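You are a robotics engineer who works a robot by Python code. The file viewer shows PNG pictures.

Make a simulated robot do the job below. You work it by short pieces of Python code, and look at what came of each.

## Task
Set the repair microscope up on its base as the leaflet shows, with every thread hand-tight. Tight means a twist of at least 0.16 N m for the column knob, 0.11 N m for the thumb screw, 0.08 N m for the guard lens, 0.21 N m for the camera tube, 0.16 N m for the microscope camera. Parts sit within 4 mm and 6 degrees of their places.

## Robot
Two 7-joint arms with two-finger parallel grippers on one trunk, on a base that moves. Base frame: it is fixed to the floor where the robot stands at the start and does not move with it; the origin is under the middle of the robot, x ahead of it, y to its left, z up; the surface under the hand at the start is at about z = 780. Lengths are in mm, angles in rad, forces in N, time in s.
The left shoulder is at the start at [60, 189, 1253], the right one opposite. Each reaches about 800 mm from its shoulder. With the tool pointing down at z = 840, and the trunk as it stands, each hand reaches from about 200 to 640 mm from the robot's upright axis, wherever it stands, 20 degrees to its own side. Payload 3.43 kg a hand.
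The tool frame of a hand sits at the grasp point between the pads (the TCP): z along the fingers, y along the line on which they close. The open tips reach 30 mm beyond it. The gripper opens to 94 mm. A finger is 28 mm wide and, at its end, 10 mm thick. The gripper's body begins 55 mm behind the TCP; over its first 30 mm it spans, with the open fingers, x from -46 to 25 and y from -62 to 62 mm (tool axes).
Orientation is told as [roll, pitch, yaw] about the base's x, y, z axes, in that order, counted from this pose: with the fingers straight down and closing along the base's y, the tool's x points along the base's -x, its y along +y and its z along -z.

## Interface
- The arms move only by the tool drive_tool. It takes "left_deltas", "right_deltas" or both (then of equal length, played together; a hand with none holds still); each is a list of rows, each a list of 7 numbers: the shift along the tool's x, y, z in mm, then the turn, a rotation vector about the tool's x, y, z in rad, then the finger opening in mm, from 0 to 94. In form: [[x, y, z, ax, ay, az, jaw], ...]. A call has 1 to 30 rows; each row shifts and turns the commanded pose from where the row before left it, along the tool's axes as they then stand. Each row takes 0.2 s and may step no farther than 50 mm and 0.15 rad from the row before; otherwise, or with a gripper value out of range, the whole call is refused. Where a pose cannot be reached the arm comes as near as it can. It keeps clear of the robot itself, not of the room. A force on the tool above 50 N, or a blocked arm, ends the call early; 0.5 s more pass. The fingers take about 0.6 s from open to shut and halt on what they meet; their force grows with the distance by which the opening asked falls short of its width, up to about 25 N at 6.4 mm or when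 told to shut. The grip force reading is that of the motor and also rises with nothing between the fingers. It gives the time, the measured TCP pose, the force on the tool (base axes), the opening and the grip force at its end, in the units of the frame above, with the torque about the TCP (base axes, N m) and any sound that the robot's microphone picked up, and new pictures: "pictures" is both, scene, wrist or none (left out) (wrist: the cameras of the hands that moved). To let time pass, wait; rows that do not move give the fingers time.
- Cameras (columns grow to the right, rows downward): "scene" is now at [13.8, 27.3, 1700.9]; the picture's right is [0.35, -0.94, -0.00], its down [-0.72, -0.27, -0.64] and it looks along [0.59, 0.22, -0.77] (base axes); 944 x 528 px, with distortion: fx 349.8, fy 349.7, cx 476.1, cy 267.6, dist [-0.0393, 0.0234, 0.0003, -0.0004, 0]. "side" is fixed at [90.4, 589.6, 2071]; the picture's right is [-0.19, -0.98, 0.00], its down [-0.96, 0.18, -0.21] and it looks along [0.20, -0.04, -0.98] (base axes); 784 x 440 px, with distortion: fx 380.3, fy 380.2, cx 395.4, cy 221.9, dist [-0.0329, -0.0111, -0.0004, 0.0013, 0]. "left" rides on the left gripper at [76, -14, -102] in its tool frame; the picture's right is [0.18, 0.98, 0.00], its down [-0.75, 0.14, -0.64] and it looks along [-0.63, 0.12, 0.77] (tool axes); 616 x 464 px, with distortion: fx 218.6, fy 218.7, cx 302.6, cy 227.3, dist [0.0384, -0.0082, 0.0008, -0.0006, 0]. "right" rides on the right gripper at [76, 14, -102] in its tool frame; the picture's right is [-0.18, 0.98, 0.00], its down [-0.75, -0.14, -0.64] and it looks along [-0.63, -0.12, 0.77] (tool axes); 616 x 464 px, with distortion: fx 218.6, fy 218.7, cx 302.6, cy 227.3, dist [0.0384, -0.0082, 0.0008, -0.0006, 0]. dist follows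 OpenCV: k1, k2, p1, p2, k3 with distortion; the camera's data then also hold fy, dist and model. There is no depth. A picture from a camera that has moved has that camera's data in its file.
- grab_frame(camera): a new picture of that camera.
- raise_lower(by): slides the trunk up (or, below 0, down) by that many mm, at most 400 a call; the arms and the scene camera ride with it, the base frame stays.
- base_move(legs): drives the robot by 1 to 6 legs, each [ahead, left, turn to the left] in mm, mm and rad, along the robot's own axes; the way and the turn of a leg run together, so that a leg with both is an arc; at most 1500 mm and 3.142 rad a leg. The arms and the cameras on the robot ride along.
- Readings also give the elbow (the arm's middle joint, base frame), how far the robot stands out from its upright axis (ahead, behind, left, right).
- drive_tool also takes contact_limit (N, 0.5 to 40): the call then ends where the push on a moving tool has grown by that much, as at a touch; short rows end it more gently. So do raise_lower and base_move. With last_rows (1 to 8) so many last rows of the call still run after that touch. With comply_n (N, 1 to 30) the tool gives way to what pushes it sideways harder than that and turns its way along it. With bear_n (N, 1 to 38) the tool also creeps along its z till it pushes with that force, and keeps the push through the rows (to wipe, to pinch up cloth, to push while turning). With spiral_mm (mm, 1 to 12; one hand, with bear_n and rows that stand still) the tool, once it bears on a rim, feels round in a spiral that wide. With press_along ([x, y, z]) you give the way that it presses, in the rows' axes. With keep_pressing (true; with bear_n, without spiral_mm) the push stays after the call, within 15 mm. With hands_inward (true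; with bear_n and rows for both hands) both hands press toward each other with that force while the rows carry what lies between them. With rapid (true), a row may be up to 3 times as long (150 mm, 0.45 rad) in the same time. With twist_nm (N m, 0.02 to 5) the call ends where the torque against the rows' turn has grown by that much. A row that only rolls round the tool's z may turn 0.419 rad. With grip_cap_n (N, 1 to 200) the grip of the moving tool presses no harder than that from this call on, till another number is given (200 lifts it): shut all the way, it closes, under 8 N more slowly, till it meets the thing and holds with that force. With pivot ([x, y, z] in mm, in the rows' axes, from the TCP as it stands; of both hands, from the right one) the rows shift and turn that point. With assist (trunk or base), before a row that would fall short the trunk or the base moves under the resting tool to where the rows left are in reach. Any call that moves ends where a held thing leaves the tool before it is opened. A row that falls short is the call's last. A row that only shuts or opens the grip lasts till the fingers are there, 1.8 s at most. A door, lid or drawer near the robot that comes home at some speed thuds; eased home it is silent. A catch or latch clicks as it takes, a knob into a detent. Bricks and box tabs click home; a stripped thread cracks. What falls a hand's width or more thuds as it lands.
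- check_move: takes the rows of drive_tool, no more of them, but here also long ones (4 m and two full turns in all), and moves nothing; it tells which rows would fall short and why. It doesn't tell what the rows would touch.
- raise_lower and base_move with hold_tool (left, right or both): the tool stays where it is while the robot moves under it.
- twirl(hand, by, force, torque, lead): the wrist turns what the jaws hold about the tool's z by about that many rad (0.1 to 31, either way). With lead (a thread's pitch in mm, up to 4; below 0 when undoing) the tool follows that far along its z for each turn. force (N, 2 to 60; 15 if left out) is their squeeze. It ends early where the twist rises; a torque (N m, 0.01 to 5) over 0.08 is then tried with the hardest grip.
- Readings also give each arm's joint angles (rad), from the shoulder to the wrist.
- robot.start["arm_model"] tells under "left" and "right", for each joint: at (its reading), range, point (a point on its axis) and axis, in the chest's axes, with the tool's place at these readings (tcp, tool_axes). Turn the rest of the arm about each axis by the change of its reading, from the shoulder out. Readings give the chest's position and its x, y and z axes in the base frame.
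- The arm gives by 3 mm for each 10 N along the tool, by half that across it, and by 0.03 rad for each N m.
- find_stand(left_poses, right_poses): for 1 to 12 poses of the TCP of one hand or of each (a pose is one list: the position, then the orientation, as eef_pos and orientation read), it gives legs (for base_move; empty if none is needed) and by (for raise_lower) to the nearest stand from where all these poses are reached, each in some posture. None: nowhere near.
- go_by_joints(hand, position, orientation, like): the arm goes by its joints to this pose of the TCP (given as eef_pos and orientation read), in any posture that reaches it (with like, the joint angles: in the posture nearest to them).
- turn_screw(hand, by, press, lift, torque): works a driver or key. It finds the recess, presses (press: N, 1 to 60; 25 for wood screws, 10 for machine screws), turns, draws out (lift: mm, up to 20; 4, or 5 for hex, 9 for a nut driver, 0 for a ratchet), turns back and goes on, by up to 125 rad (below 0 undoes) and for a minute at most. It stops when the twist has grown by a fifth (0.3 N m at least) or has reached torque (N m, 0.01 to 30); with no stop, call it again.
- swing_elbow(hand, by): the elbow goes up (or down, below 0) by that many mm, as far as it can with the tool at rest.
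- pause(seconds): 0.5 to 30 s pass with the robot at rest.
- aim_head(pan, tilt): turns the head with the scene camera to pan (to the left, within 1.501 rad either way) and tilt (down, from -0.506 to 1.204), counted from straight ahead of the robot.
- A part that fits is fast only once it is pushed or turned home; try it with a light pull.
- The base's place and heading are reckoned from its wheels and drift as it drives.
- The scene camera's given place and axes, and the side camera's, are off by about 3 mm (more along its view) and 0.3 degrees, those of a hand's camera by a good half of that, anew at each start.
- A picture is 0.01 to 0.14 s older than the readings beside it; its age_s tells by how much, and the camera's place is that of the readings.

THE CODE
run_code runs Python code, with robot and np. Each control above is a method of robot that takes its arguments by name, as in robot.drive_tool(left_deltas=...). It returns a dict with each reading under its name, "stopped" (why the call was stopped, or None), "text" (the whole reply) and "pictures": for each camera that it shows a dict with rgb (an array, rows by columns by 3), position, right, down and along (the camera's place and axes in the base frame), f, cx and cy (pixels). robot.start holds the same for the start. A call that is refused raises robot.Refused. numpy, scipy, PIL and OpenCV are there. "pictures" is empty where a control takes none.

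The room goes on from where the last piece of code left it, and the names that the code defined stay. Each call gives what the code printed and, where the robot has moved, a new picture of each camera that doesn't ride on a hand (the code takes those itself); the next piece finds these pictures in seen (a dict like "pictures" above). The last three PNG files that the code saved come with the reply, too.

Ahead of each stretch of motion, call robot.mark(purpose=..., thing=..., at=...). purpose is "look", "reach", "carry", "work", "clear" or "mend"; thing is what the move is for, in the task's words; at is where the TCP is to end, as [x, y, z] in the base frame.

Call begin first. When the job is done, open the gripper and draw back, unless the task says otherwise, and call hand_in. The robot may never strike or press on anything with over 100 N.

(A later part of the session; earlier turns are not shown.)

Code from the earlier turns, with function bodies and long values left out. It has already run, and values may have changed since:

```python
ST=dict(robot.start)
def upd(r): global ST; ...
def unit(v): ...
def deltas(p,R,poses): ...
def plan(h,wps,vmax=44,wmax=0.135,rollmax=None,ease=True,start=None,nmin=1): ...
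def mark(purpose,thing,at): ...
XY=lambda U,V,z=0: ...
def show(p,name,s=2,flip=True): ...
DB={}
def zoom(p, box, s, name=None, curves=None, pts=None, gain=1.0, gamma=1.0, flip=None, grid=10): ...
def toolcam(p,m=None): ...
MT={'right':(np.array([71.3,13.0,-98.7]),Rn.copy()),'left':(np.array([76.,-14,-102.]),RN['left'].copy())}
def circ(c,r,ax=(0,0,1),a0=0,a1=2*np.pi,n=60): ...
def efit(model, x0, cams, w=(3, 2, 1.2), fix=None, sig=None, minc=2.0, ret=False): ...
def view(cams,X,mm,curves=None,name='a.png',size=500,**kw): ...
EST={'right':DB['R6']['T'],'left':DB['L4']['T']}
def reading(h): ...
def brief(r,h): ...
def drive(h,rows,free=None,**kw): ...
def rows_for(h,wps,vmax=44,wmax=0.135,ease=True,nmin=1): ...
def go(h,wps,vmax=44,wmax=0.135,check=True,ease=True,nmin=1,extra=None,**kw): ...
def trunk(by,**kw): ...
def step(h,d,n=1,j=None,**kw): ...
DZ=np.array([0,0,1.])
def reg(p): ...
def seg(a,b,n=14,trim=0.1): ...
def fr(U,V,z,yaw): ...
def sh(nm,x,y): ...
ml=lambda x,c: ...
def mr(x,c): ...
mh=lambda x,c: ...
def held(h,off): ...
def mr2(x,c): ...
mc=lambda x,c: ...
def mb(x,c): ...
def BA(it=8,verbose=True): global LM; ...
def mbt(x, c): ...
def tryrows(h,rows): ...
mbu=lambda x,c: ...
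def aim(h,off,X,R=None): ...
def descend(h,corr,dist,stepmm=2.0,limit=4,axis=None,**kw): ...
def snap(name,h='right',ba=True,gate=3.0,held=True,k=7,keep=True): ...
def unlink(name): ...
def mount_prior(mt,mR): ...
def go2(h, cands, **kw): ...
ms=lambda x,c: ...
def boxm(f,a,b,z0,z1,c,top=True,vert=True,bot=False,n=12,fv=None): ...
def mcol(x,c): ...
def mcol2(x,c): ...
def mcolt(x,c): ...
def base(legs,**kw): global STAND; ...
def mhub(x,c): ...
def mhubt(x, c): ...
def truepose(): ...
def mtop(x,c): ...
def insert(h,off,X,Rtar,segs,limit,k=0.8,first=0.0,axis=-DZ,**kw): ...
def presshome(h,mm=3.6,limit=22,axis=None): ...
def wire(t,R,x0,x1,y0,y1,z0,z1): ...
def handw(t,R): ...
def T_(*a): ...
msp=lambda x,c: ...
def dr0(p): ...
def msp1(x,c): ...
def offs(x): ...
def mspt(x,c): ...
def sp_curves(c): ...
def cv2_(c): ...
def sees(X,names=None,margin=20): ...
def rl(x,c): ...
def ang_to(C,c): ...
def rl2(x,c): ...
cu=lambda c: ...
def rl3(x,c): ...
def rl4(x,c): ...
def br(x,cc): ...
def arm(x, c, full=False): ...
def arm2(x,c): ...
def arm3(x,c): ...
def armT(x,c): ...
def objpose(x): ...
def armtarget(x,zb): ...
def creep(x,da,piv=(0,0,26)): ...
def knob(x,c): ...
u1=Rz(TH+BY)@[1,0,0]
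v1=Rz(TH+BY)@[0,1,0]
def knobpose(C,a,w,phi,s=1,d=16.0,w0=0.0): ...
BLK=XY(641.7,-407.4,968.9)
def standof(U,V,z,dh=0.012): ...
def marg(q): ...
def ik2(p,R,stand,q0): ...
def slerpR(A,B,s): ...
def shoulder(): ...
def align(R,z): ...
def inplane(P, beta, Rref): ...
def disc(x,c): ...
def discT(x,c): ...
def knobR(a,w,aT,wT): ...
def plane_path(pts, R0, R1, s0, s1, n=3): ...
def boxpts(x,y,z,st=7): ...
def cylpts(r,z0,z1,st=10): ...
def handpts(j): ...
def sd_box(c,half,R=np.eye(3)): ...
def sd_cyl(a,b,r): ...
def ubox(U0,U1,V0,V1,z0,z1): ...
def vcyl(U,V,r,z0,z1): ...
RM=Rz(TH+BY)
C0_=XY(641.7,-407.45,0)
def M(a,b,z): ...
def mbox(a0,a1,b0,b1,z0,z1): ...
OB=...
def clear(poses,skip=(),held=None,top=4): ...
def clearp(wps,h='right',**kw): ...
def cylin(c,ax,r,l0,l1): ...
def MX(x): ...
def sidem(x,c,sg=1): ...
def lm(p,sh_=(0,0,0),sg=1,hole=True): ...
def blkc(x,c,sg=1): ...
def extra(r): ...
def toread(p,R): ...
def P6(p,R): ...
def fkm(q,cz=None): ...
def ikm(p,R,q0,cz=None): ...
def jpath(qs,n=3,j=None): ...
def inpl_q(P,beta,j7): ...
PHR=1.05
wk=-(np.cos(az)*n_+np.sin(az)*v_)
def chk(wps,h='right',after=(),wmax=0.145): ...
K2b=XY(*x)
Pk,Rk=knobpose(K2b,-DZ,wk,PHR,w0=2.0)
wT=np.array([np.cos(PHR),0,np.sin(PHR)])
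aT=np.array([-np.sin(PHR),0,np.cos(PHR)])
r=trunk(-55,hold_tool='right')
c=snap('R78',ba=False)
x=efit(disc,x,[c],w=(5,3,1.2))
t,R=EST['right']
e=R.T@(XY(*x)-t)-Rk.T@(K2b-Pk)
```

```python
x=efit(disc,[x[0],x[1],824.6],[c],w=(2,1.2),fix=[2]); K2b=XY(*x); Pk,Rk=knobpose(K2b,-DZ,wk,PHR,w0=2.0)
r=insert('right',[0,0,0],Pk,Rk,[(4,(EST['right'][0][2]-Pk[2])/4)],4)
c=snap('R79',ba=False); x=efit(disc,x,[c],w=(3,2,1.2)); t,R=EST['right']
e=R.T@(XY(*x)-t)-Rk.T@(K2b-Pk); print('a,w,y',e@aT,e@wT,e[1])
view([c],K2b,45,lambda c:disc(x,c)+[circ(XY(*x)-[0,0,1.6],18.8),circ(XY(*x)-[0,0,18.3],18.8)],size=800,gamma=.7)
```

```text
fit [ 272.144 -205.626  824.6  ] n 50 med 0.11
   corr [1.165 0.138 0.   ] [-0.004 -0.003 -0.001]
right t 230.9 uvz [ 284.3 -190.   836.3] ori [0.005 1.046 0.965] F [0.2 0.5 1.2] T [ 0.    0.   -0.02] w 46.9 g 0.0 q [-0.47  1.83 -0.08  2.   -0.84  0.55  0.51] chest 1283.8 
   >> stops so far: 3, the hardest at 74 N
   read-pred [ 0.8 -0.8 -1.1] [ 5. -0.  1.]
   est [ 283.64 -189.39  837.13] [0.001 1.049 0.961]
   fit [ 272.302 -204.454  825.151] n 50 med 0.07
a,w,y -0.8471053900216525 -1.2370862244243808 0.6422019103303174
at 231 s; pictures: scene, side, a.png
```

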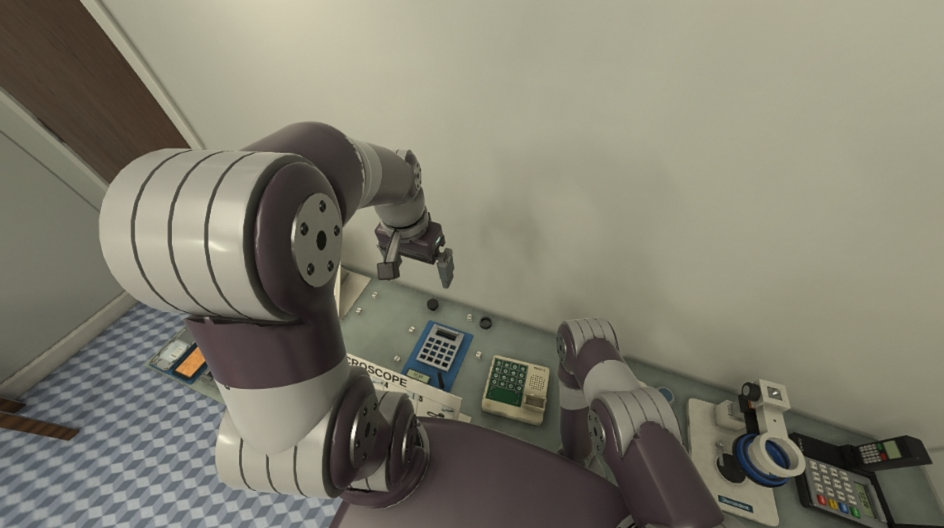

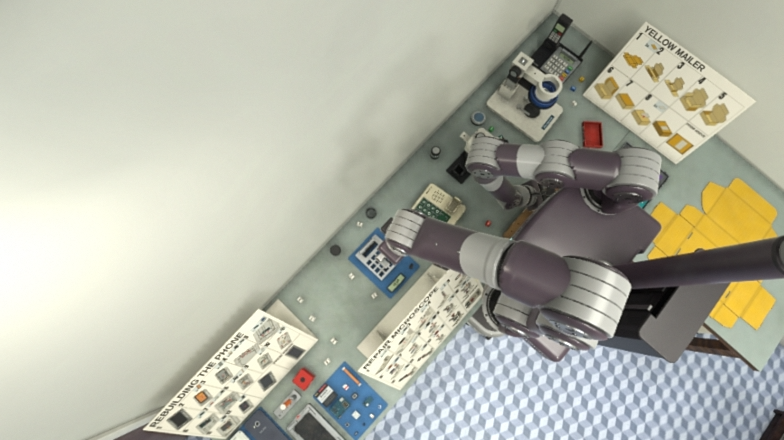

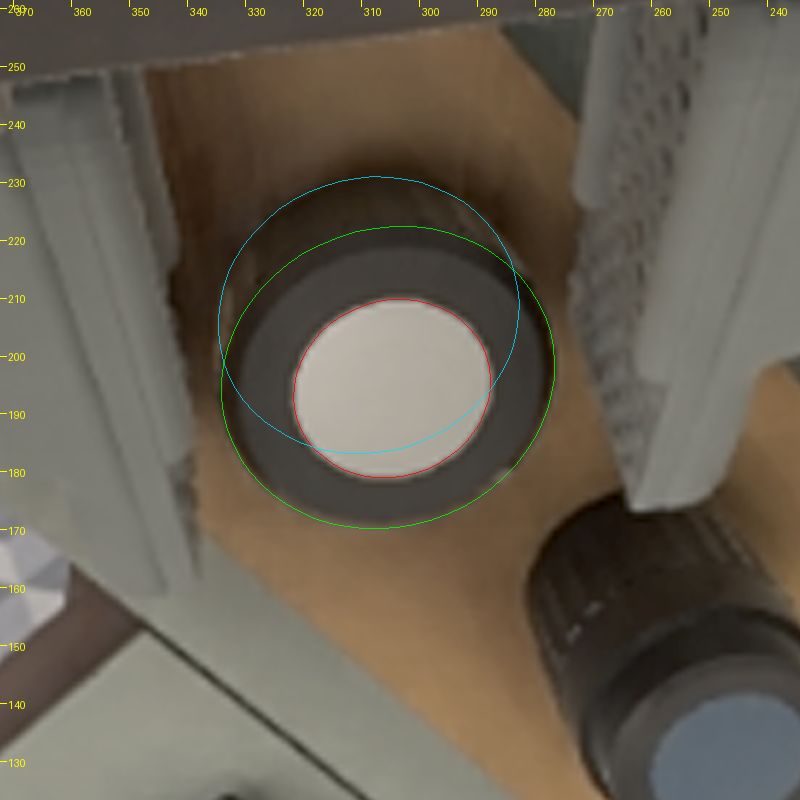

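```python
r=drive('right',[[*(-wT*0.8+[0,0.5,0]),0,0,0,43],[0,0,0,0,0,0,26]])
print(reading('right')[1].T@(-DZ), aT); aTr=unit(reading('right')[1].T@(-DZ))
w=np.cos(0.6)*u1-np.sin(0.6)*DZ; Pi,Ri=knobpose(BLK-v1*43,v1,w,PHR,w0=2)
mark('carry','focus knob',Pi)
r=step('right',[0,0,24],3,contact_limit=12)
c=snap('R80',ba=False); tc=toolcam(DB['R80'],MT['right'])
def circT(c,r,ax,e1,a0=0,a1=2*np.pi,n=40):
    ax=unit(ax); e1=unit(e1-ax*np.dot(e1,ax)); e2=np.cross(ax,e1); a=np.linspace(a0,a1,n)[:,None]; return np.array(c)+r*(np.cos(a)*e1+np.sin(a)*e2)
def knobT(x,c):
    ax=unit(aT+x[3]*wT+np.array([0,x[4],0])); C=np.array(x[:3])
    return [circT(C,11+x[5],ax,wT),circT(C+ax*2.0,19-x[5],ax,wT,-.9,.9,24),circT(C+ax*18,19-x[5],ax,wT,np.pi-.7,np.pi+.7,20)]
k0=R.T@(XY(*x)-t); kk=efit(knobT,[k0[0],0,k0[2],0,0,0],[tc],w=(3,2,1.2),fix=[4]); kb=efit(knobT,[k0[0],0,k0[2],0,0,0],[tc],w=(3,2,1.2),fix=[3,4])
k1=efit(discT,k0,[tc],w=(3,2,1.2))
zoom(tc,(255,150,355,250),8,'a.png',curves=knobT(kk,tc),gamma=.7)
```

```text
right t 231.7 uvz [ 285.3 -188.6  835.7] ori [0.005 1.047 0.965] F [-0.5  0.4 -0.3] T [-0.01 -0.02  0.03] w 36.8 g 25.4 q [-0.48  1.83 -0.08  2.   -0.83  0.56  0.5 ] chest 1283.8 
   >> stops so far: 3, the hardest at 74 N
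   read-pred [ 1.6 -0.2 -1.4] [3. 0. 1.]
[-0.866 -0.003  0.5  ] [-0.867  0.     0.498]
right t 233.2 uvz [ 283.8 -188.2  859.3] ori [0.005 1.047 0.963] F [-0.2 -0.8 -0.4] T [ 0.03  0.02 -0.04] w 36.8 g 24.6 q [-0.48  1.75 -0.06  2.08 -0.85  0.54  0.53] chest 1283.8 
   >> stops so far: 3, the hardest at 74 N
   read-pred [-0.2  0.3 -1.5] [ 2.  0. -1.]
   est [ 284.02 -188.41  860.41] [0.003 1.048 0.963]
   fit [-0.491  0.065 24.106 -0.007  0.     0.09 ] n 83 med 0.12
   fit [-0.581  0.058 24.209  0.     0.     0.076] n 82 med 0.09
   fit [-0.057  0.139 23.359] n 50 med 0.06
at 233 s; pictures: scene, side, a.png
```

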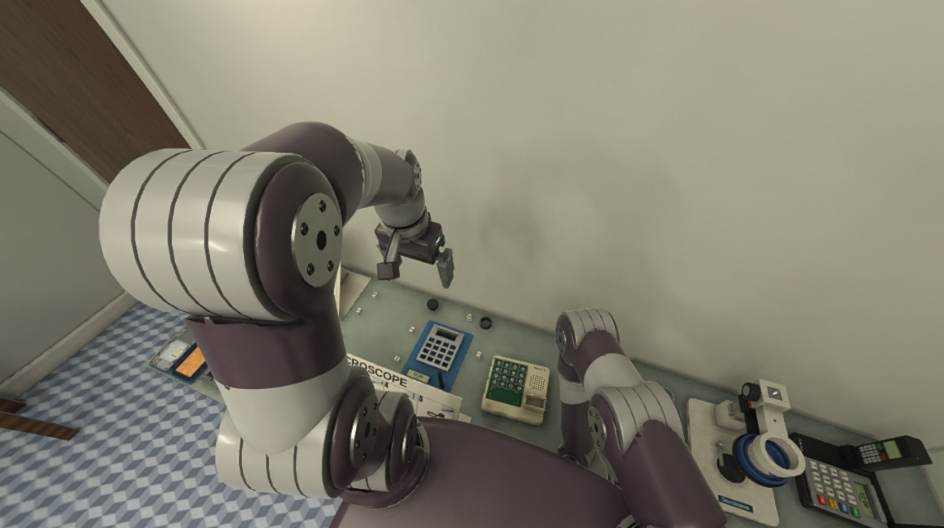

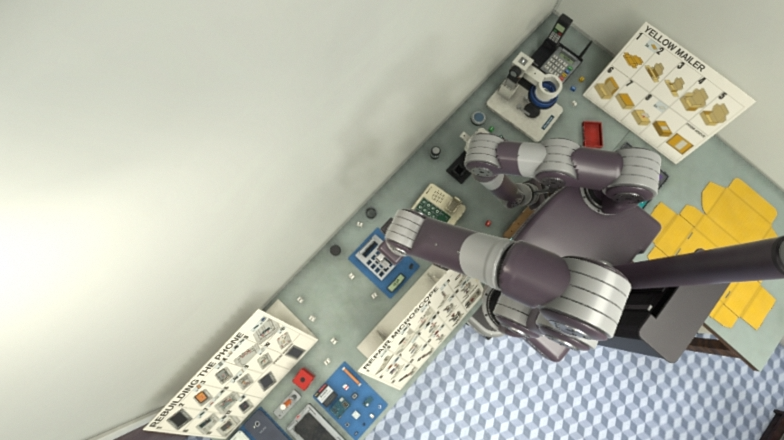

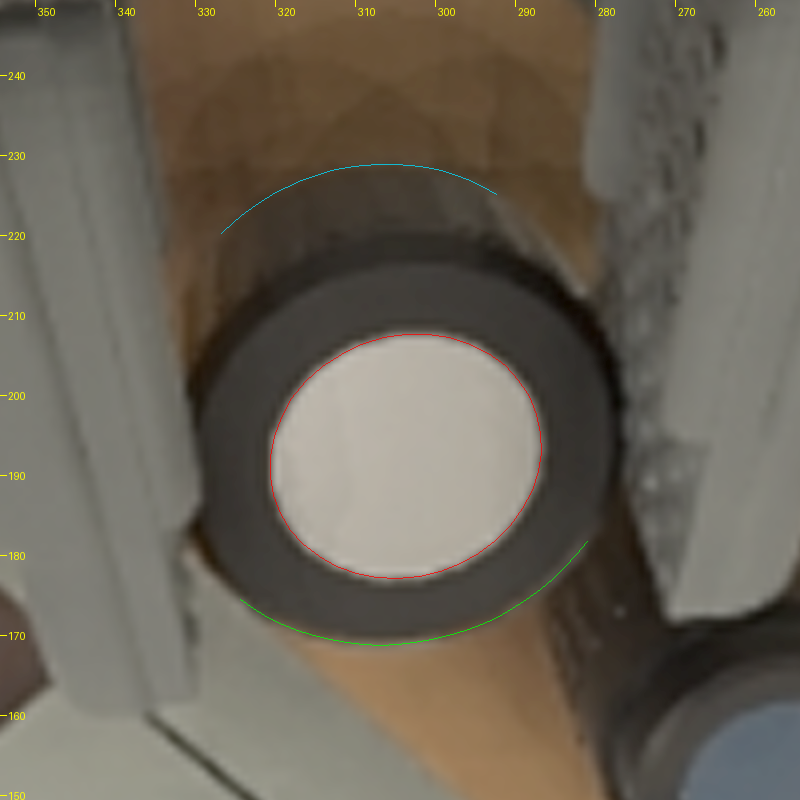

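```python
k1=np.array([-0.4,0.08,23.9]); tipT=k1+aT*29; KP=np.r_[cylin(k1,aT,19,0,18),cylin(k1,aT,3,18,29)]
del OB['K2']
t,R=EST['right']; good=[]
HR=M(0,-25,969)
for psi in (0.6,):
  w=np.cos(psi)*u1-np.sin(psi)*DZ; Ri=knobR(v1,w,aT,wT); Pi=HR-v1*18-Ri@k1; PA=HR-v1*15-Ri@tipT
  qf,e=ikm(PA,Ri,[1.07,1.41,.21,.7,-2.06,-1.34,-.41]); print(qf,e)
  for A,B in [((330,-225,915,-.7),(440,-420,1010,.7)),((340,-220,925,-.6),(450,-440,1020,.8)),((320,-215,915,-.75),(420,-400,990,.75))]:
   for j7a,j7b in ((0,-1.2),(-.3,-1.5),(-.3,-.9)):
    qa=inpl_q(XY(*A[:3]),A[3],j7a); qb=inpl_q(XY(*B[:3]),B[3],j7b)
    Pm=PA-w*60-v1*15+[0,0,10]; qm,e=ikm(Pm,Ri,qf)
    wps=[(t+[0,0,14],R,26),(*fkm(qa),26)]+jpath([qa,qb],5,26)+jpath([qb,qm],4,26)[:-1]+[(Pm,Ri,26),(PA,Ri,26)]
    print(A,j7a,j7b,end='')
    if chk(wps,after=[(Pi,Ri)]): good.append((len(plan('right',wps,46,.145,start=EST['right'])),wps)); clearp([(q[0],q[1],37) for q in wps],held=KP)
```

```text
[ 1.076  1.587  0.101  0.584 -2.071 -1.364 -0.363] 7.320241890316202e-05
(330, -225, 915, -0.7) 0 -1.2  rows 40 k 2 every row is in reach
   clear: [(('fingers', 'armring'), 8.0, 27), (('held', 'armring'), 13.0, 26), (('held', 'block'), 15.0, 42), (('held', 'eye1'), 19.6, 1)]
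(330, -225, 915, -0.7) -0.3 -1.5  rows 38 k 2 right hand would fall short: row 10, 11, 12, 13, 14, 15, 16, 17, 18, 19, 20 (row 10: joint 3 at its end (1 is at the shoulder); short by 13.0 mm and 0.087 rad; another posture of the arm reaches the last pose; with assist the robo
(330, -225, 915, -0.7) -0.3 -0.9  rows 38 k 2 every row is in reach
   clear: [(('fingers', 'armring'), 6.9, 24), (('held', 'armring'), 10.2, 23), (('held', 'block'), 15.0, 40), (('held', 'eye1'), 19.8, 1)]
(340, -220, 925, -0.6) 0 -1.2  rows 40 k 2 right hand would fall short: row 10, 11, 12, 13, 14, 15, 16, 17, 18, 19, 20, 21 (row 10: joint 3 at its end (1 is at the shoulder); short by 8.0 mm and 0.052 rad; another posture of the arm reaches the last pose; with assist the r
(340, -220, 925, -0.6) -0.3 -1.5  rows 38 k 2 right hand would fall short: row 10, 11, 12, 13, 14, 15, 16, 17, 18, 19, 20 (row 10: joint 3 at its end (1 is at the shoulder); short by 43.0 mm and 0.244 rad; another posture of the arm reaches the last pose; with assist the robo
(340, -220, 925, -0.6) -0.3 -0.9  rows 37 k 2 right hand would fall short: row 9, 10, 11, 12, 13, 14, 15, 16, 17, 18, 19, 20 (row 9: joint 3, 5 at its end (1 is at the shoulder); short by 10.0 mm and 0.052 rad; another posture of the arm reaches the last pose; with assist the
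(320, -215, 915, -0.75) 0 -1.2  rows 41 k 2 every row is in reach
   clear: [(('fingers', 'armring'), -6.2, 28), (('held', 'armring'), -1.5, 28), (('held', 'block'), 15.0, 43), (('fingers', 'beam'), 19.4, 30)]
(320, -215, 915, -0.75) -0.3 -1.5  rows 39 k 2 right hand would fall short: row 10, 11, 12, 13, 14, 15, 16, 17, 18, 19, 20, 21 (row 10: joint 3 at its end (1 is at the shoulder); short by 27.0 mm and 0.192 rad; another posture of the arm reaches the last pose; with assist the 
(320, -215, 915, -0.75) -0.3 -0.9  rows 39 k 2 every row is in reach
   clear: [(('fingers', 'armring'), -5.5, 25), (('held', 'armring'), -0.6, 25), (('held', 'block'), 15.0, 41), (('held', 'eye1'), 20.0, 0)]
at 233 s; pictures: scene, side
```

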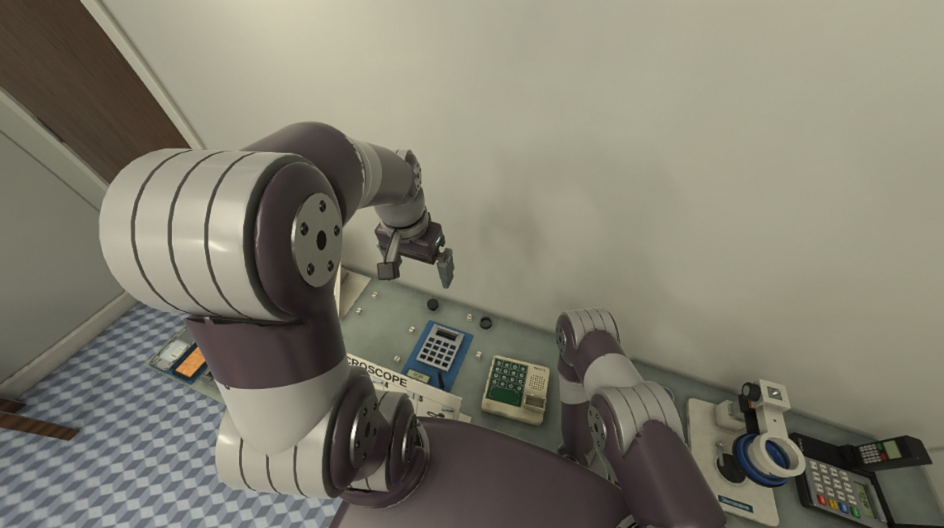

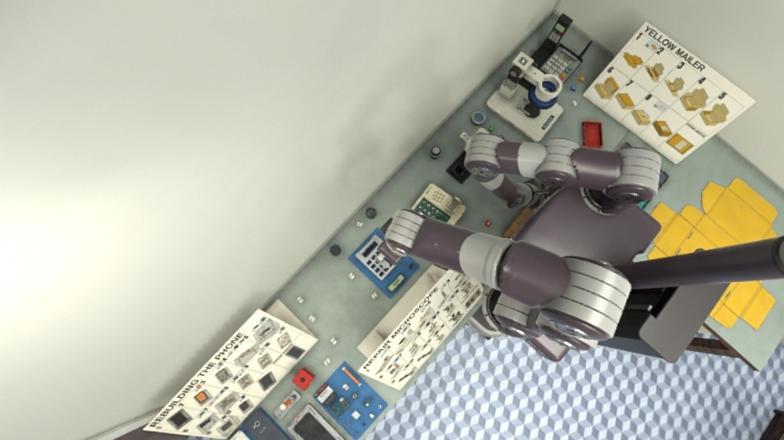

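```python
good=[]
for A,B in [((325,-215,915,-.75),(430,-430,1035,.6)),((320,-215,915,-.75),(400,-430,1020,.6)),((320,-215,915,-.75),(410,-450,1030,.75))]:
   for j7a,j7b in ((-.3,-.9),(-.4,-1.2)):
    qa=inpl_q(XY(*A[:3]),A[3],j7a); qb=inpl_q(XY(*B[:3]),B[3],j7b)
    Pm=PA-w*75-v1*15+[0,0,18]; qm,e=ikm(Pm,Ri,qf)
    w1=[(t+[0,0,16],R,26),(*fkm(qa),26)]+jpath([qa,qb],5,26)
    wps=w1+[(fkm(qb)[0]+(Pm-fkm(qb)[0])*(i+1)/4,q[1],26) for i,q in enumerate(jpath([qb,qm],4,26)[:-1])]+[(Pm,Ri,26),(PA,Ri,26)]
    print(A,B,j7a,j7b,qb.round(2),end='')
    if chk(wps,after=[(Pi,Ri)]):
        rows=rows_for('right',wps,46,.145); print('   first 30:',tryrows('right',rows[:30])[:100])
        good.append((len(rows),wps)); clearp([(q[0],q[1],37) for q in wps],held=KP)
```

```text
(325, -215, 915, -0.75) (430, -430, 1035, 0.6) -0.3 -0.9 [ 0.99  0.33  0.78  2.02  0.   -0.59 -0.9 ]  rows 38 k 2 every row is in reach
   first 30: every row is in reach
   clear: [(('held', 'block'), 15.0, 40), (('held', 'eye1'), 20.5, 0), (('fingers', 'eye1'), 25.0, 2), (('fingers', 'armring'), 27.1, 28)]
(325, -215, 915, -0.75) (430, -430, 1035, 0.6) -0.4 -1.2 [ 0.99  0.33  0.78  2.02  0.   -0.59 -1.2 ]  rows 37 k 2 right hand would fall short: row 10, 11, 12, 13 (row 10: joint 3 at its end (1 is at the shoulder); short by 19.0 mm and 0.087 rad; another posture of the arm reaches the last pose; with assist the robot looks for a place from whi
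(320, -215, 915, -0.75) (400, -430, 1020, 0.6) -0.3 -0.9 [ 1.06  0.35  0.83  2.03  0.   -0.67 -0.9 ]  rows 39 k 2 every row is in reach
   first 30: every row is in reach
   clear: [(('held', 'block'), 15.0, 41), (('held', 'eye1'), 20.5, 0), (('fingers', 'eye1'), 24.6, 2), (('fingers', 'armring'), 24.9, 29)]
(320, -215, 915, -0.75) (400, -430, 1020, 0.6) -0.4 -1.2 [ 1.06  0.35  0.83  2.03  0.   -0.67 -1.2 ]  rows 38 k 2 right hand would fall short: row 10, 11, 12, 13, 14, 15 (row 10: joint 3 at its end (1 is at the shoulder); short by 26.0 mm and 0.14 rad; another posture of the arm reaches the last pose; with assist the robot looks for a place f
(320, -215, 915, -0.75) (410, -450, 1030, 0.75) -0.3 -0.9 [ 1.07  0.38  0.84  2.01  0.   -0.85 -0.9 ]  rows 40 k 2 every row is in reach
   first 30: every row is in reach
   clear: [(('held', 'block'), 15.0, 41), (('held', 'eye1'), 20.5, 0), (('fingers', 'eye1'), 24.6, 2), (('fingers', 'block'), 27.4, 41)]
(320, -215, 915, -0.75) (410, -450, 1030, 0.75) -0.4 -1.2 [ 1.07  0.38  0.84  2.01  0.   -0.85 -1.2 ]  rows 39 k 2 every row is in reach
   first 30: every row is in reach
   clear: [(('held', 'block'), 15.0, 40), (('held', 'eye1'), 20.6, 0), (('fingers', 'eye1'), 24.8, 2), (('fingers', 'block'), 27.4, 40)]
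at 233 s; pictures: scene, side
```

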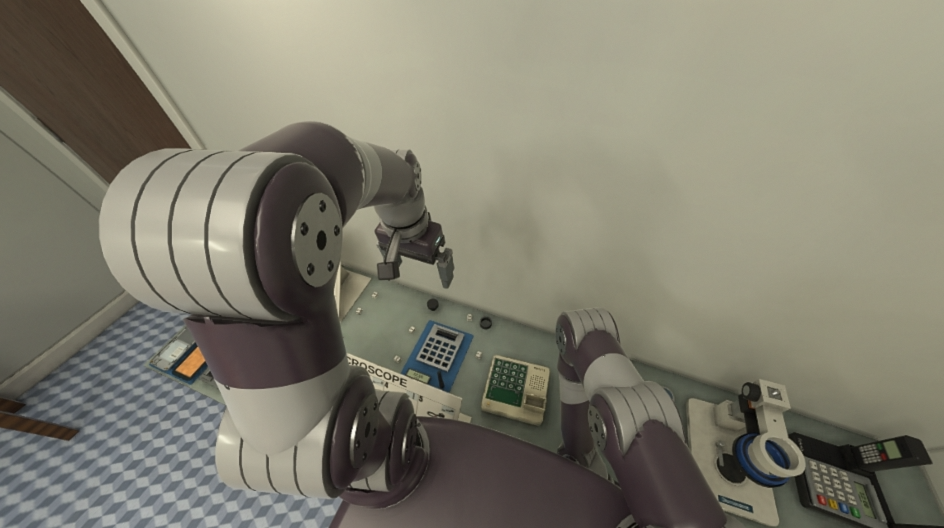

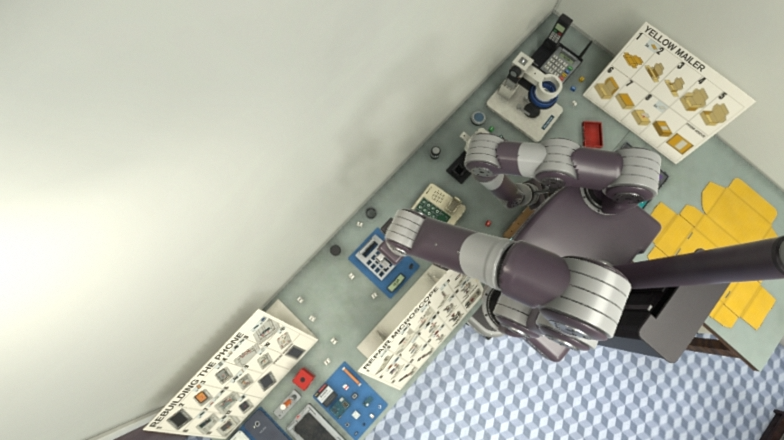

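```python
wps=good[0][1][:-1]; rows=rows_for('right',wps,46,.145); print(len(rows))
tx=tryrows('right',rows[:24]); print(tx)
r=drive('right',rows[:24])
tx=tryrows('right',rows[24:]+deltas(Pm,Ri,[(PA,Ri,26),(Pi,Ri,26)])); print(tx)
if 'every row' in tx and not r['stopped']:
    r=drive('right',rows[24:])
    c=snap('R81',ba=False); show(DB['R81'],'a.png',2.5)
```

```text
36
every row is in reach
right t 240.2 uvz [ 455.6 -446.9 1037.1] ori [-0.769 -0.509  0.445] F [ 0.1 -0.8  0.3] T [-0.02 -0.01 -0.02] w 36.4 g 25.2 q [ 1.15  0.03  1.42  1.54 -0.54 -0.77 -0.8 ] chest 1285.4 
   >> stops so far: 3, the hardest at 74 N
   read-pred [-1.  -2.1  1. ] [-2. -2.  1.]
every row is in reach
right t 244.0 uvz [ 569.6 -507.1 1042. ] ori [-1.037 -0.284  2.082] F [-0.1 -0.2  0.3] T [-0.02 -0.03  0.02] w 36.4 g 25.2 q [ 1.2   1.18  0.56  0.51 -2.14 -1.45 -0.39] chest 1285.1 
   >> stops so far: 3, the hardest at 74 N
   read-pred [0.1 2.9 0.4] [ 1. -1. -4.]
   est [ 569.6  -508.61 1041.82] [-1.036 -0.284  2.084]
at 244 s; pictures: scene, side, a.png
```

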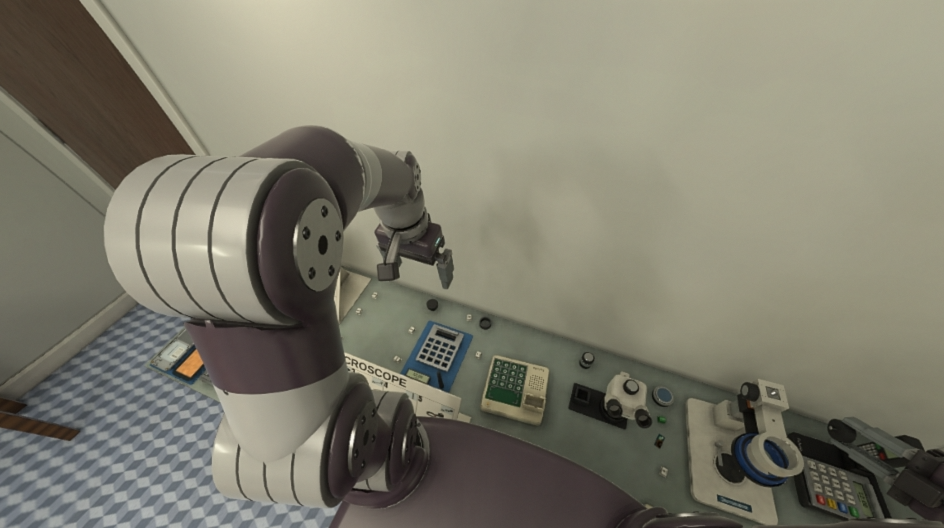

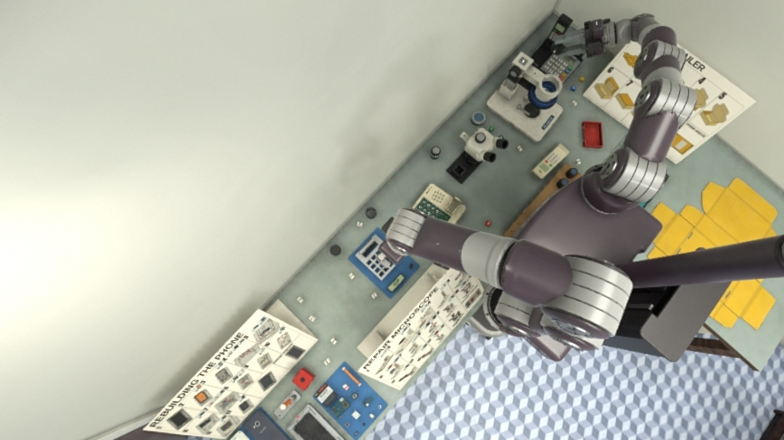

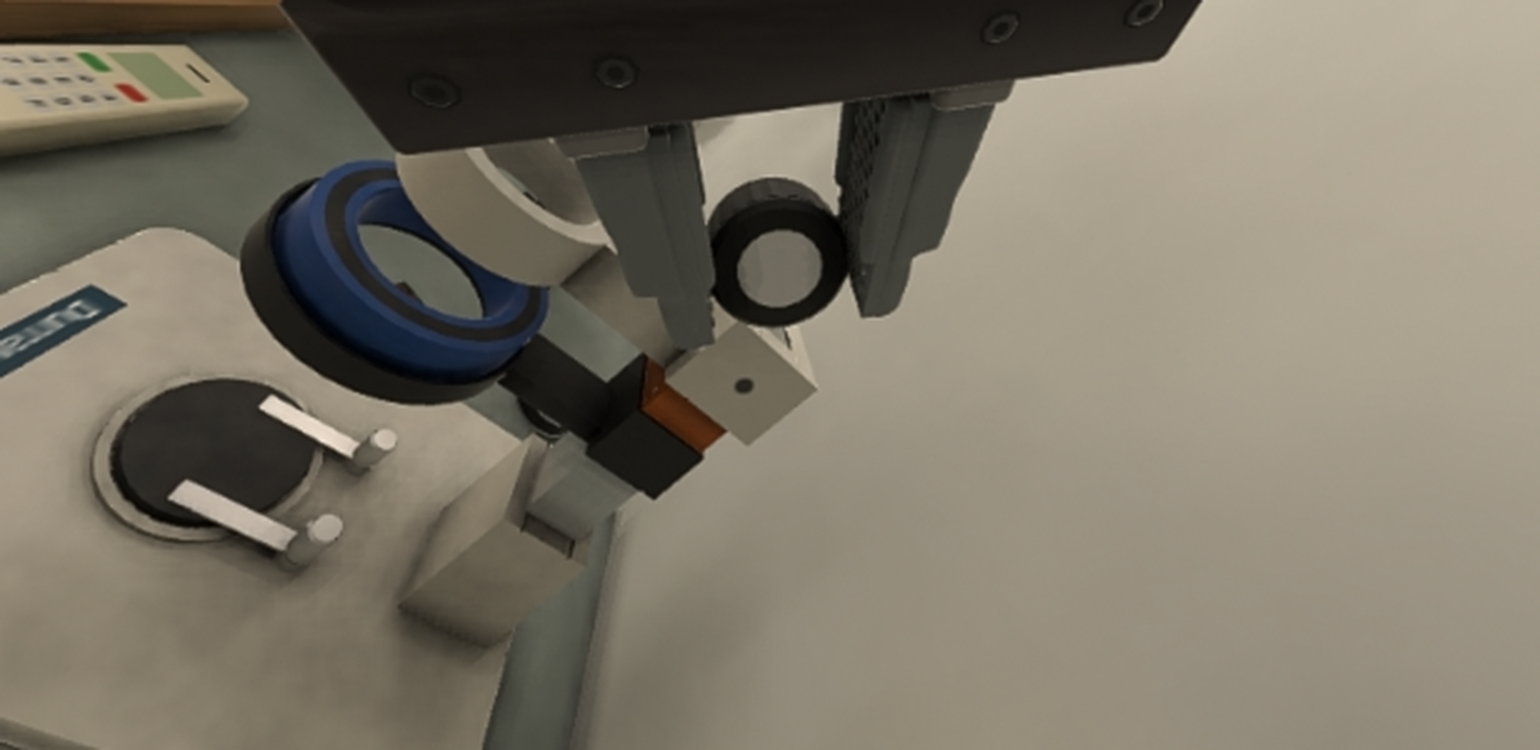

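```python
def blkf(x,sg=-1): return lambda a,z,b=0:M(x[0]+a*np.cos(x[2])-z*np.sin(x[2]),25*sg+x[3]+b,x[1]+a*np.sin(x[2])+z*np.cos(x[2]))
def blkA(x,c):
    f=blkf(x)
    return [seg(f(-20,20),f(24,20),16,0),seg(f(25,19),f(25,-19),16,0),seg(f(24,-20),f(-18,-20),16,0),np.array([f(x[4]*np.cos(q),x[4]*np.sin(q)) for q in np.linspace(0,6.28,24)]),
            seg(f(19,-42,6),f(19,-68,6),12,0),seg(f(-19,-42,6),f(-19,-68,6),12,0),seg(f(-17,-70,6),f(17,-70,6),12,0)]
s1=efit(blkA,[0,969,0.013,0,3.6],[c],w=(4,2.5,1.2),sig=[5,5,.005,3,1])
view([c],M(0,-25,945),60,lambda c:blkA(s1,c),size=700,gamma=.8,name='b.png')
tc=toolcam(DB['R81'],MT['right']); kk=efit(knobT,[*k1,0,0,0.08],[tc],w=(2,1.2),fix=[4,5])
HR=blkf(s1)(0,0); print(RM.T@(HR-C0_))
wps=[(*aim('right',tipT,HR-v1*18-w*12,Ri),26),(*aim('right',tipT,HR-v1*8,Ri),26)]; clearp([(q[0],q[1],37) for q in wps],held=KP)
r=go('right',wps,vmax=28)
c=snap('R82',ba=False); view([c],M(0,-25,950),60,lambda c:blkA(s1,c),size=900,gamma=.8)
```

```text
fit [ -0.407 971.492   0.007   0.027   3.664] n 106 med 0.19
   fit [-0.424 -0.009 24.46  -0.003  0.     0.08 ] n 84 med 0.07
[ -0.407 -24.973 971.492]
   clear: [(('held', 'block'), 8.0, 3), (('fingers', 'block'), 20.4, 3), (('held', 'column'), 24.6, 3), (('held', 'beam'), 26.3, 3)]
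right t 245.3 uvz [ 630.8 -483.6  982.2] ori [-1.034 -0.284  2.081] F [-0.3 -0.8  0.5] T [-0.01 -0.   -0.01] w 36.4 g 25.4 q [ 1.07  1.46  0.4   0.38 -2.07 -1.38 -0.34] chest 1285.1 
   >> stops so far: 3, the hardest at 74 N
   read-pred [ 1.  -0.9 -1. ] [-1.  1. -3.]
   est [ 630.27 -483.18  982.68] [-1.035 -0.284  2.083]
at 245 s; pictures: scene, side, b.png, a.png
```

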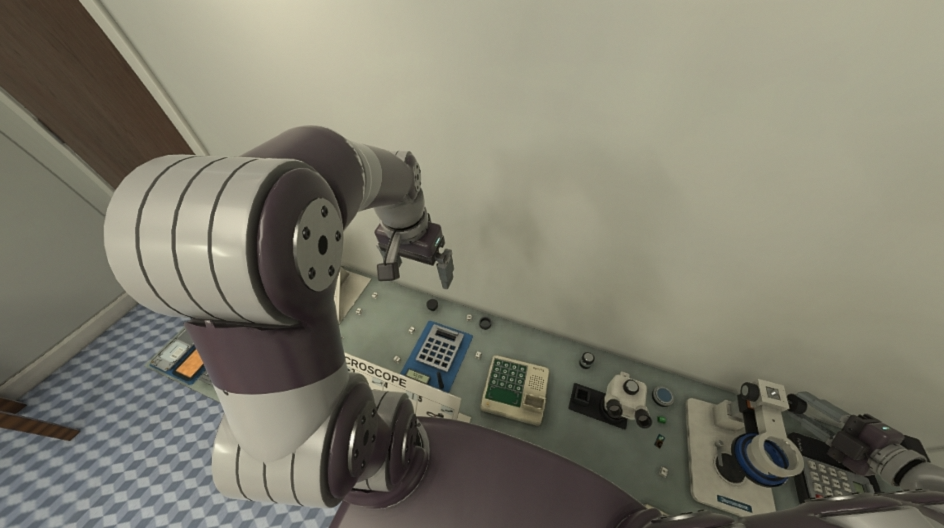

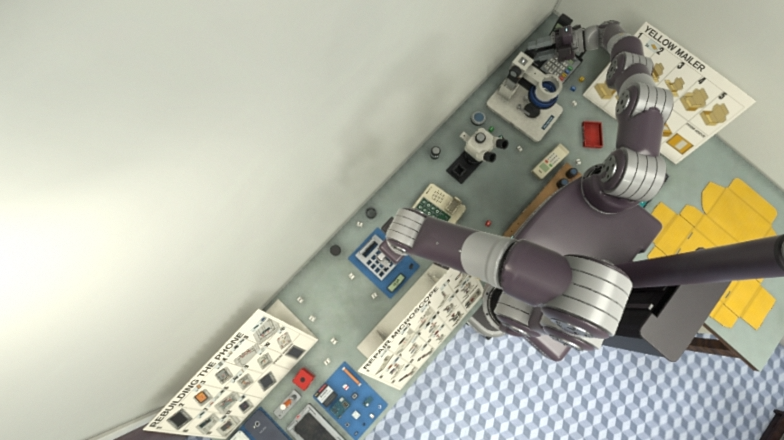

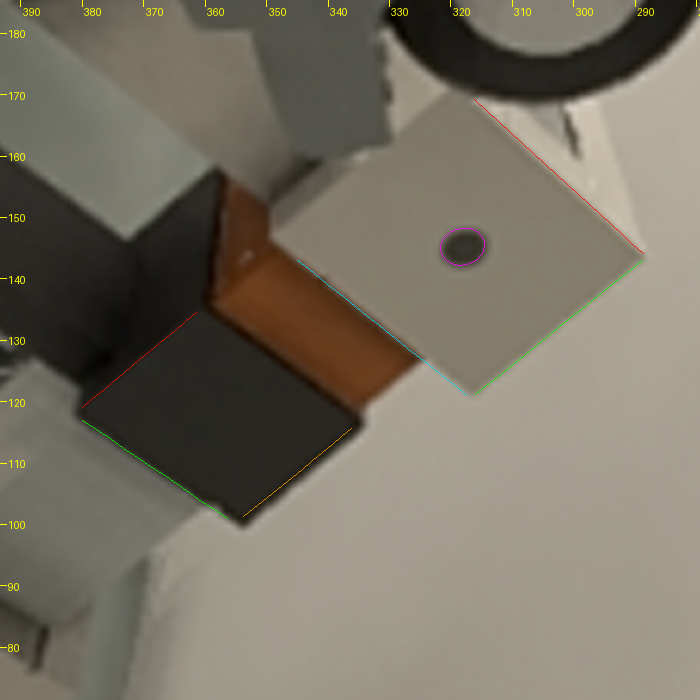

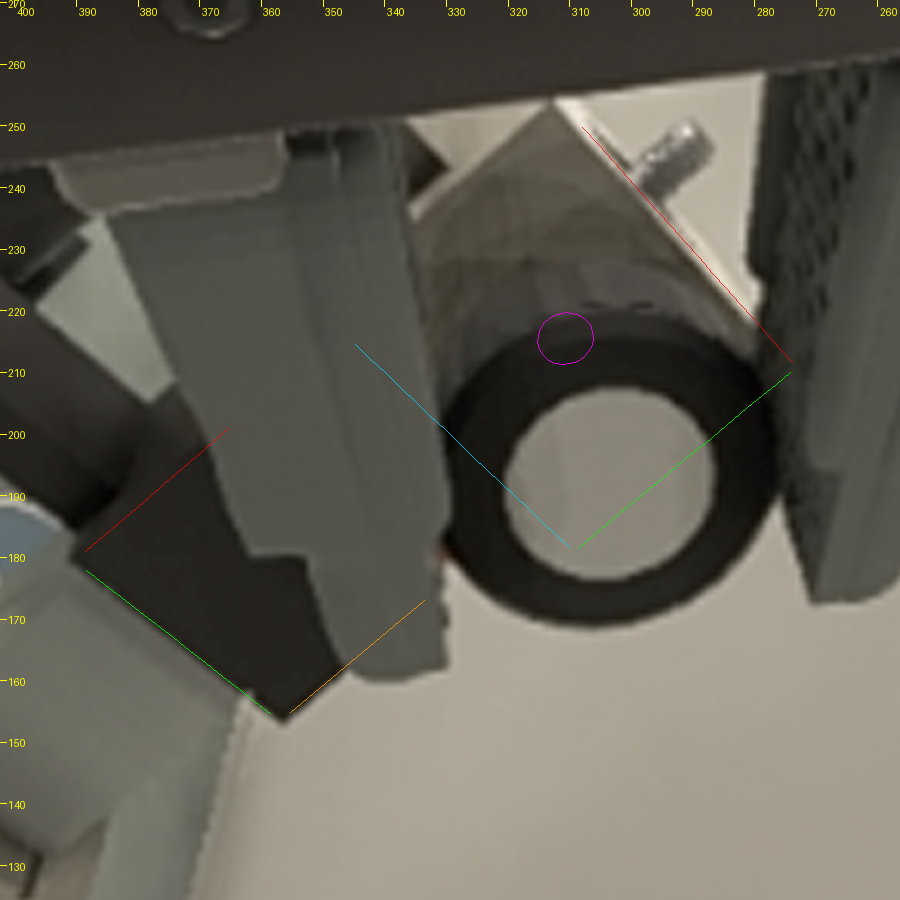

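```python
c81=DB['R81']['c']; c82=DB['R82']['c']
def stack(x,cc):
    o=x[0:3] if cc is c81 else x[3:6]; th,tb,ha,hz,hr=x[6:11]
    f=lambda a,z,b=-25:M(o[0]+a*np.cos(th)-z*np.sin(th),b+o[1],o[2]+a*np.sin(th)+z*np.cos(th))
    g=lambda a,z,b=-20:M(o[0]+ha+a*np.cos(tb)-z*np.sin(tb),b+o[1],o[2]-55+hz+a*np.sin(tb)+z*np.cos(tb))
    if cc is c81:
        return [seg(f(-20,20),f(24,20),16,0),seg(f(25,19),f(25,-19),16,0),seg(f(24,-20),f(-18,-20),16,0),np.array([f(hr*np.cos(q),hr*np.sin(q)) for q in np.linspace(0,6.28,24)]),
                seg(g(20,13),g(20,-13),12,0),seg(g(-20,13),g(-20,-13),12,0),seg(g(-18,-15),g(18,-15),12,0)]
    return [seg(f(-23,20),f(10,20),16,0),seg(f(-25,19),f(-25,-2),12,0),seg(g(20,-5),g(20,-14),8,0),seg(g(-18,-15),g(18,-15),14,0)]
xs=efit(stack,[-.4,0,971.4,-.4,0,970.5,.012,.018,0,0,3.6],[c81,c82],w=(3,2,1.2),sig=[5,3,5,5,3,5,.006,.006,.4,.3,1])
view([c81],M(0,-25,945),60,lambda c:stack(xs,c),size=700,gamma=.6,name='b.png'); view([c82],M(0,-25,945),60,lambda c:stack(xs,c),size=900,gamma=.6)
k1=np.array([-0.45,0.04,24.2]); tipT=k1+aT*29
print('tip',RM.T@(held('right',tipT)-C0_))
```

```text
fit [  1.238   2.042 970.6    -0.121   2.019 970.655   0.012   0.017   0.164  -0.175   3.722] n 166 med 0.07
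tip [  0.337 -33.313 970.885]
at 245 s; pictures: b.png, a.png
```

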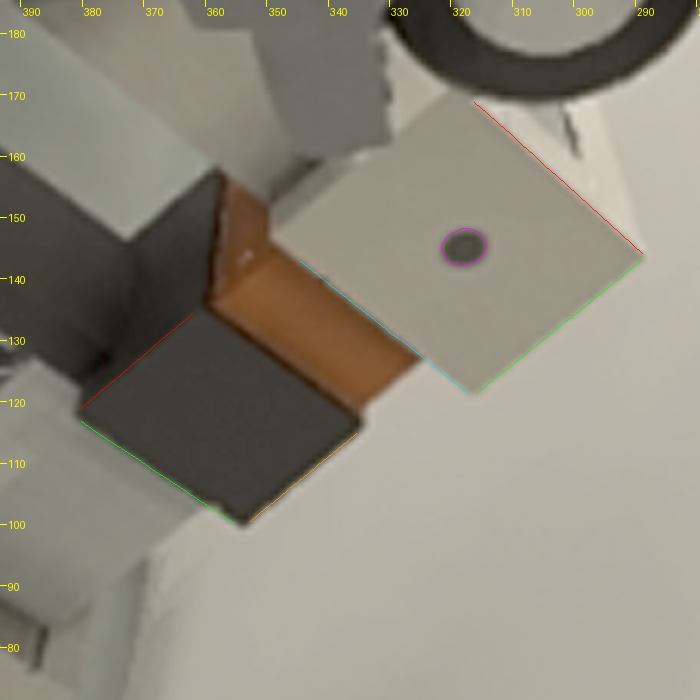

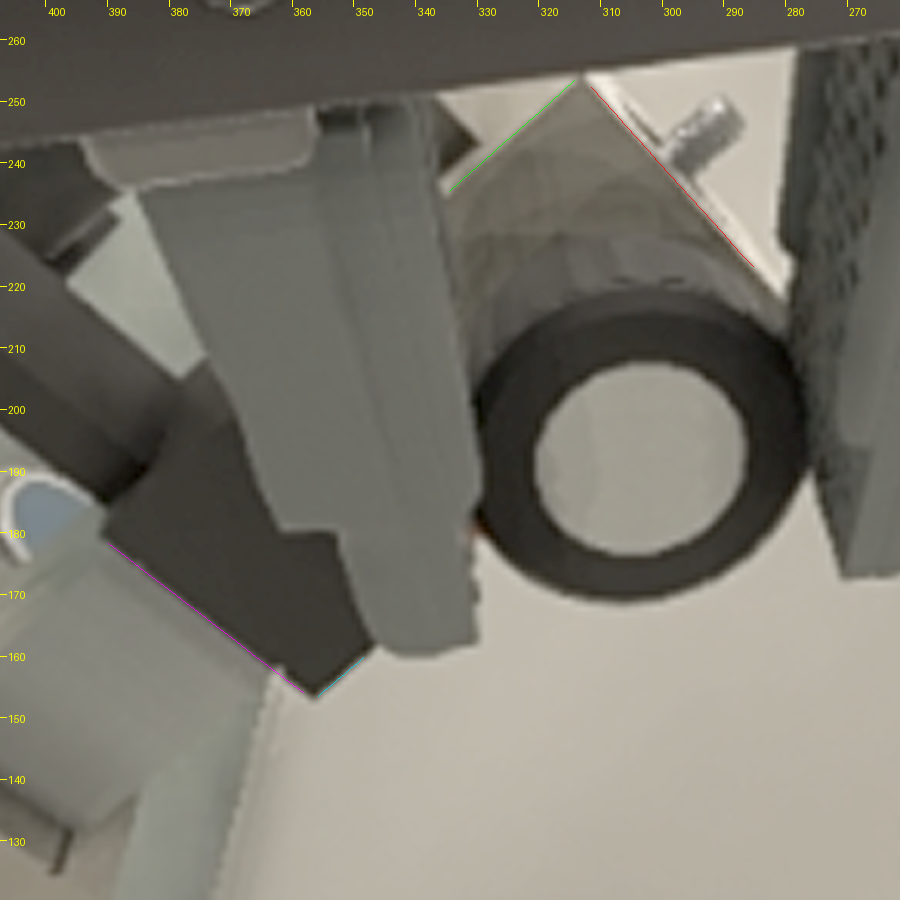

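```python
HR=M(-0.22,-23.3,970.75)
r=insert('right',tipT,HR,Ri,[(2,2.2),(10,1.2)],5,k=0.85,first=2,axis=v1)
print(RM.T@(held('right',tipT)-C0_), RM.T@np.array(ST['right_contact_force']))
c83=c=snap('R83',ba=False); tc=toolcam(DB['R83'],MT['right']); kk=efit(knobT,[*k1,0,0,0.08],[tc],w=(2,1.2),fix=[4,5])
x3=efit(stack,xs,[c],w=(3,2,1.2),fix=[0,1,2,6,7,8,9,10]); view([c],M(0,-25,945),60,lambda c:stack(x3,c),size=900,gamma=.6)
```

```text
corr [-0.556 -0.04  -0.135] [0.001 0.    0.002]
right t 248.3 uvz [ 628.1 -464.8  982.2] ori [-1.038 -0.284  2.087] F [ 3.1 -1.3  0.8] T [ 0.01 -0.03 -0.1 ] w 36.4 g 25.1 q [ 1.06  1.34  0.53  0.45 -2.05 -1.33 -0.4 ] chest 1286.3 
   >> stops so far: 3, the hardest at 74 N
   read-pred [-0.5  0.1 -0.3] [ 1. -3.  2.]
[ -0.257 -14.876 970.704] [ 3.024 -1.545  0.8  ]
   est [ 628.43 -464.87  982.45] [-1.036 -0.285  2.086]
   fit [-0.297  0.027 24.214 -0.007  0.     0.08 ] n 84 med 0.08
   fit [  1.238   2.042 970.6     0.009   2.35  970.693   0.012   0.017   0.164  -0.175   3.722] n 49 med 0.06
at 248 s; pictures: scene, side, a.png
```

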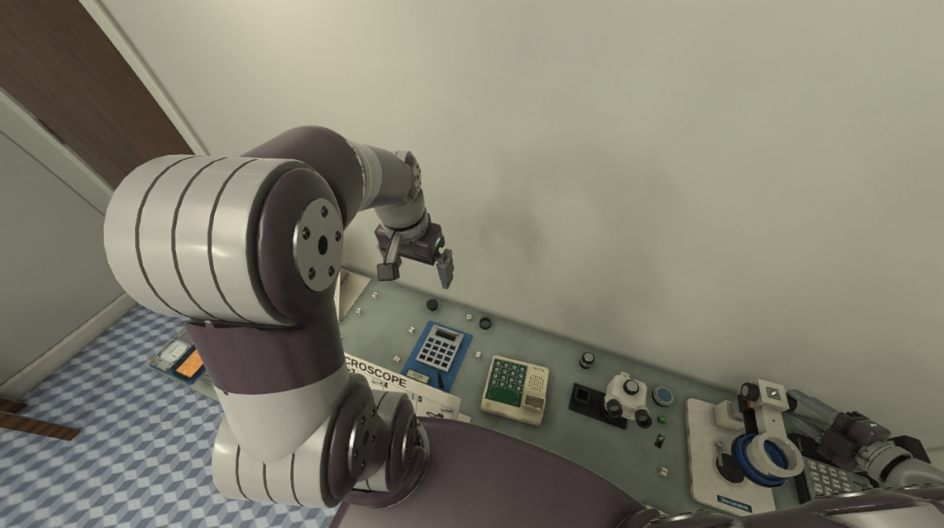

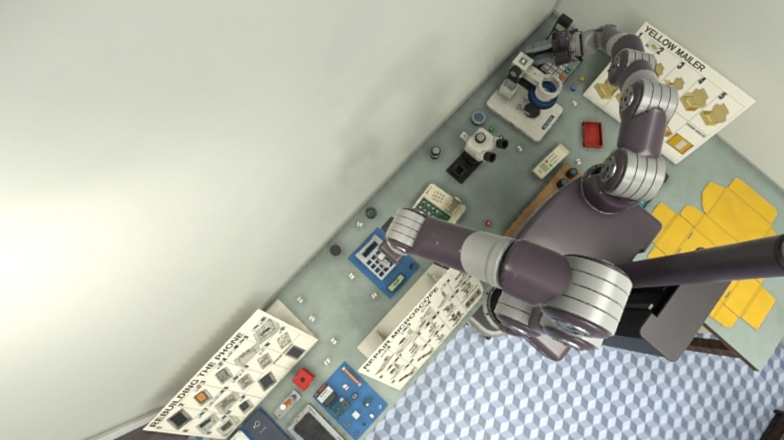

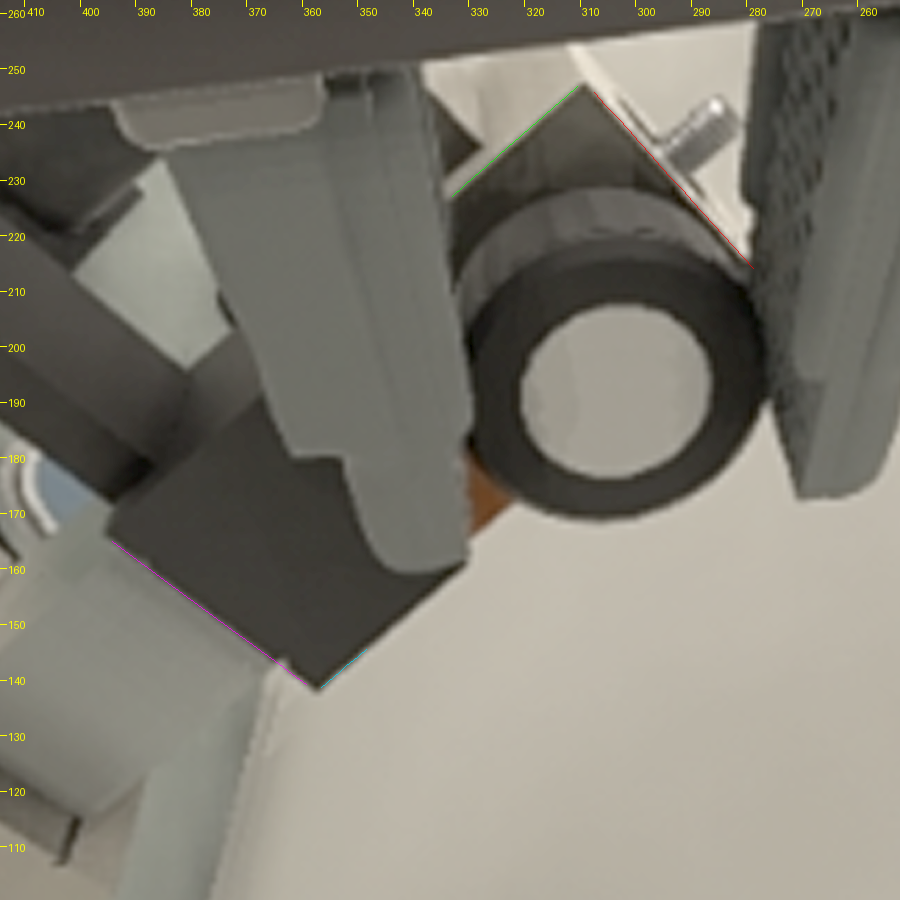

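```python
mark('work','focus knob',EST['right'][0]+v1*3.5)
j=26; R=EST['right'][1]; dn=R.T@v1
r=drive('right',[[*(dn*0.8+R.T@u1*0.5),0,0,0,j]]+[[*(dn*0.8),0,0,0,j]]*6+[[0,0,0,0,0,0,j]]*2,contact_limit=8); print(extra(r))
print(RM.T@(held('right',tipT)-C0_), RM.T@np.array(ST['right_contact_force']))
c=snap('R84',ba=False); x4=efit(stack,x3,[c],w=(3,2,1.2),fix=[0,1,2,6,7,8,9,10]); view([c],M(0,-25,945),60,lambda c:stack(x4,c),size=900,gamma=.6)
```

```text
right t 250.2 uvz [ 628.6 -461.9  982.9] ori [-1.038 -0.283  2.088] F [ 0.9 -4.2 -0.6] T [-0.06 -0.09 -0.09] w 36.4 g 25.2 q [ 1.05  1.31  0.56  0.47 -2.04 -1.32 -0.42] chest 1285.6 
   >> heard: snap | stops so far: 3, the hardest at 74 N
   read-pred [ 0.1 -2.6  0.5] [-0. -3.  2.]
['right_mean force: [3.3, -2.63, -1.33]', 'heard: snap']
[  0.209  -9.922 970.822] [ 0.6   -4.209 -0.6  ]
   est [ 628.55 -459.9   982.56] [-1.036 -0.284  2.086]
   fit [  1.238   2.042 970.6     0.24    4.109 970.668   0.012   0.017   0.164  -0.175   3.722] n 50 med 0.05
at 250 s; pictures: scene, side, a.png
```

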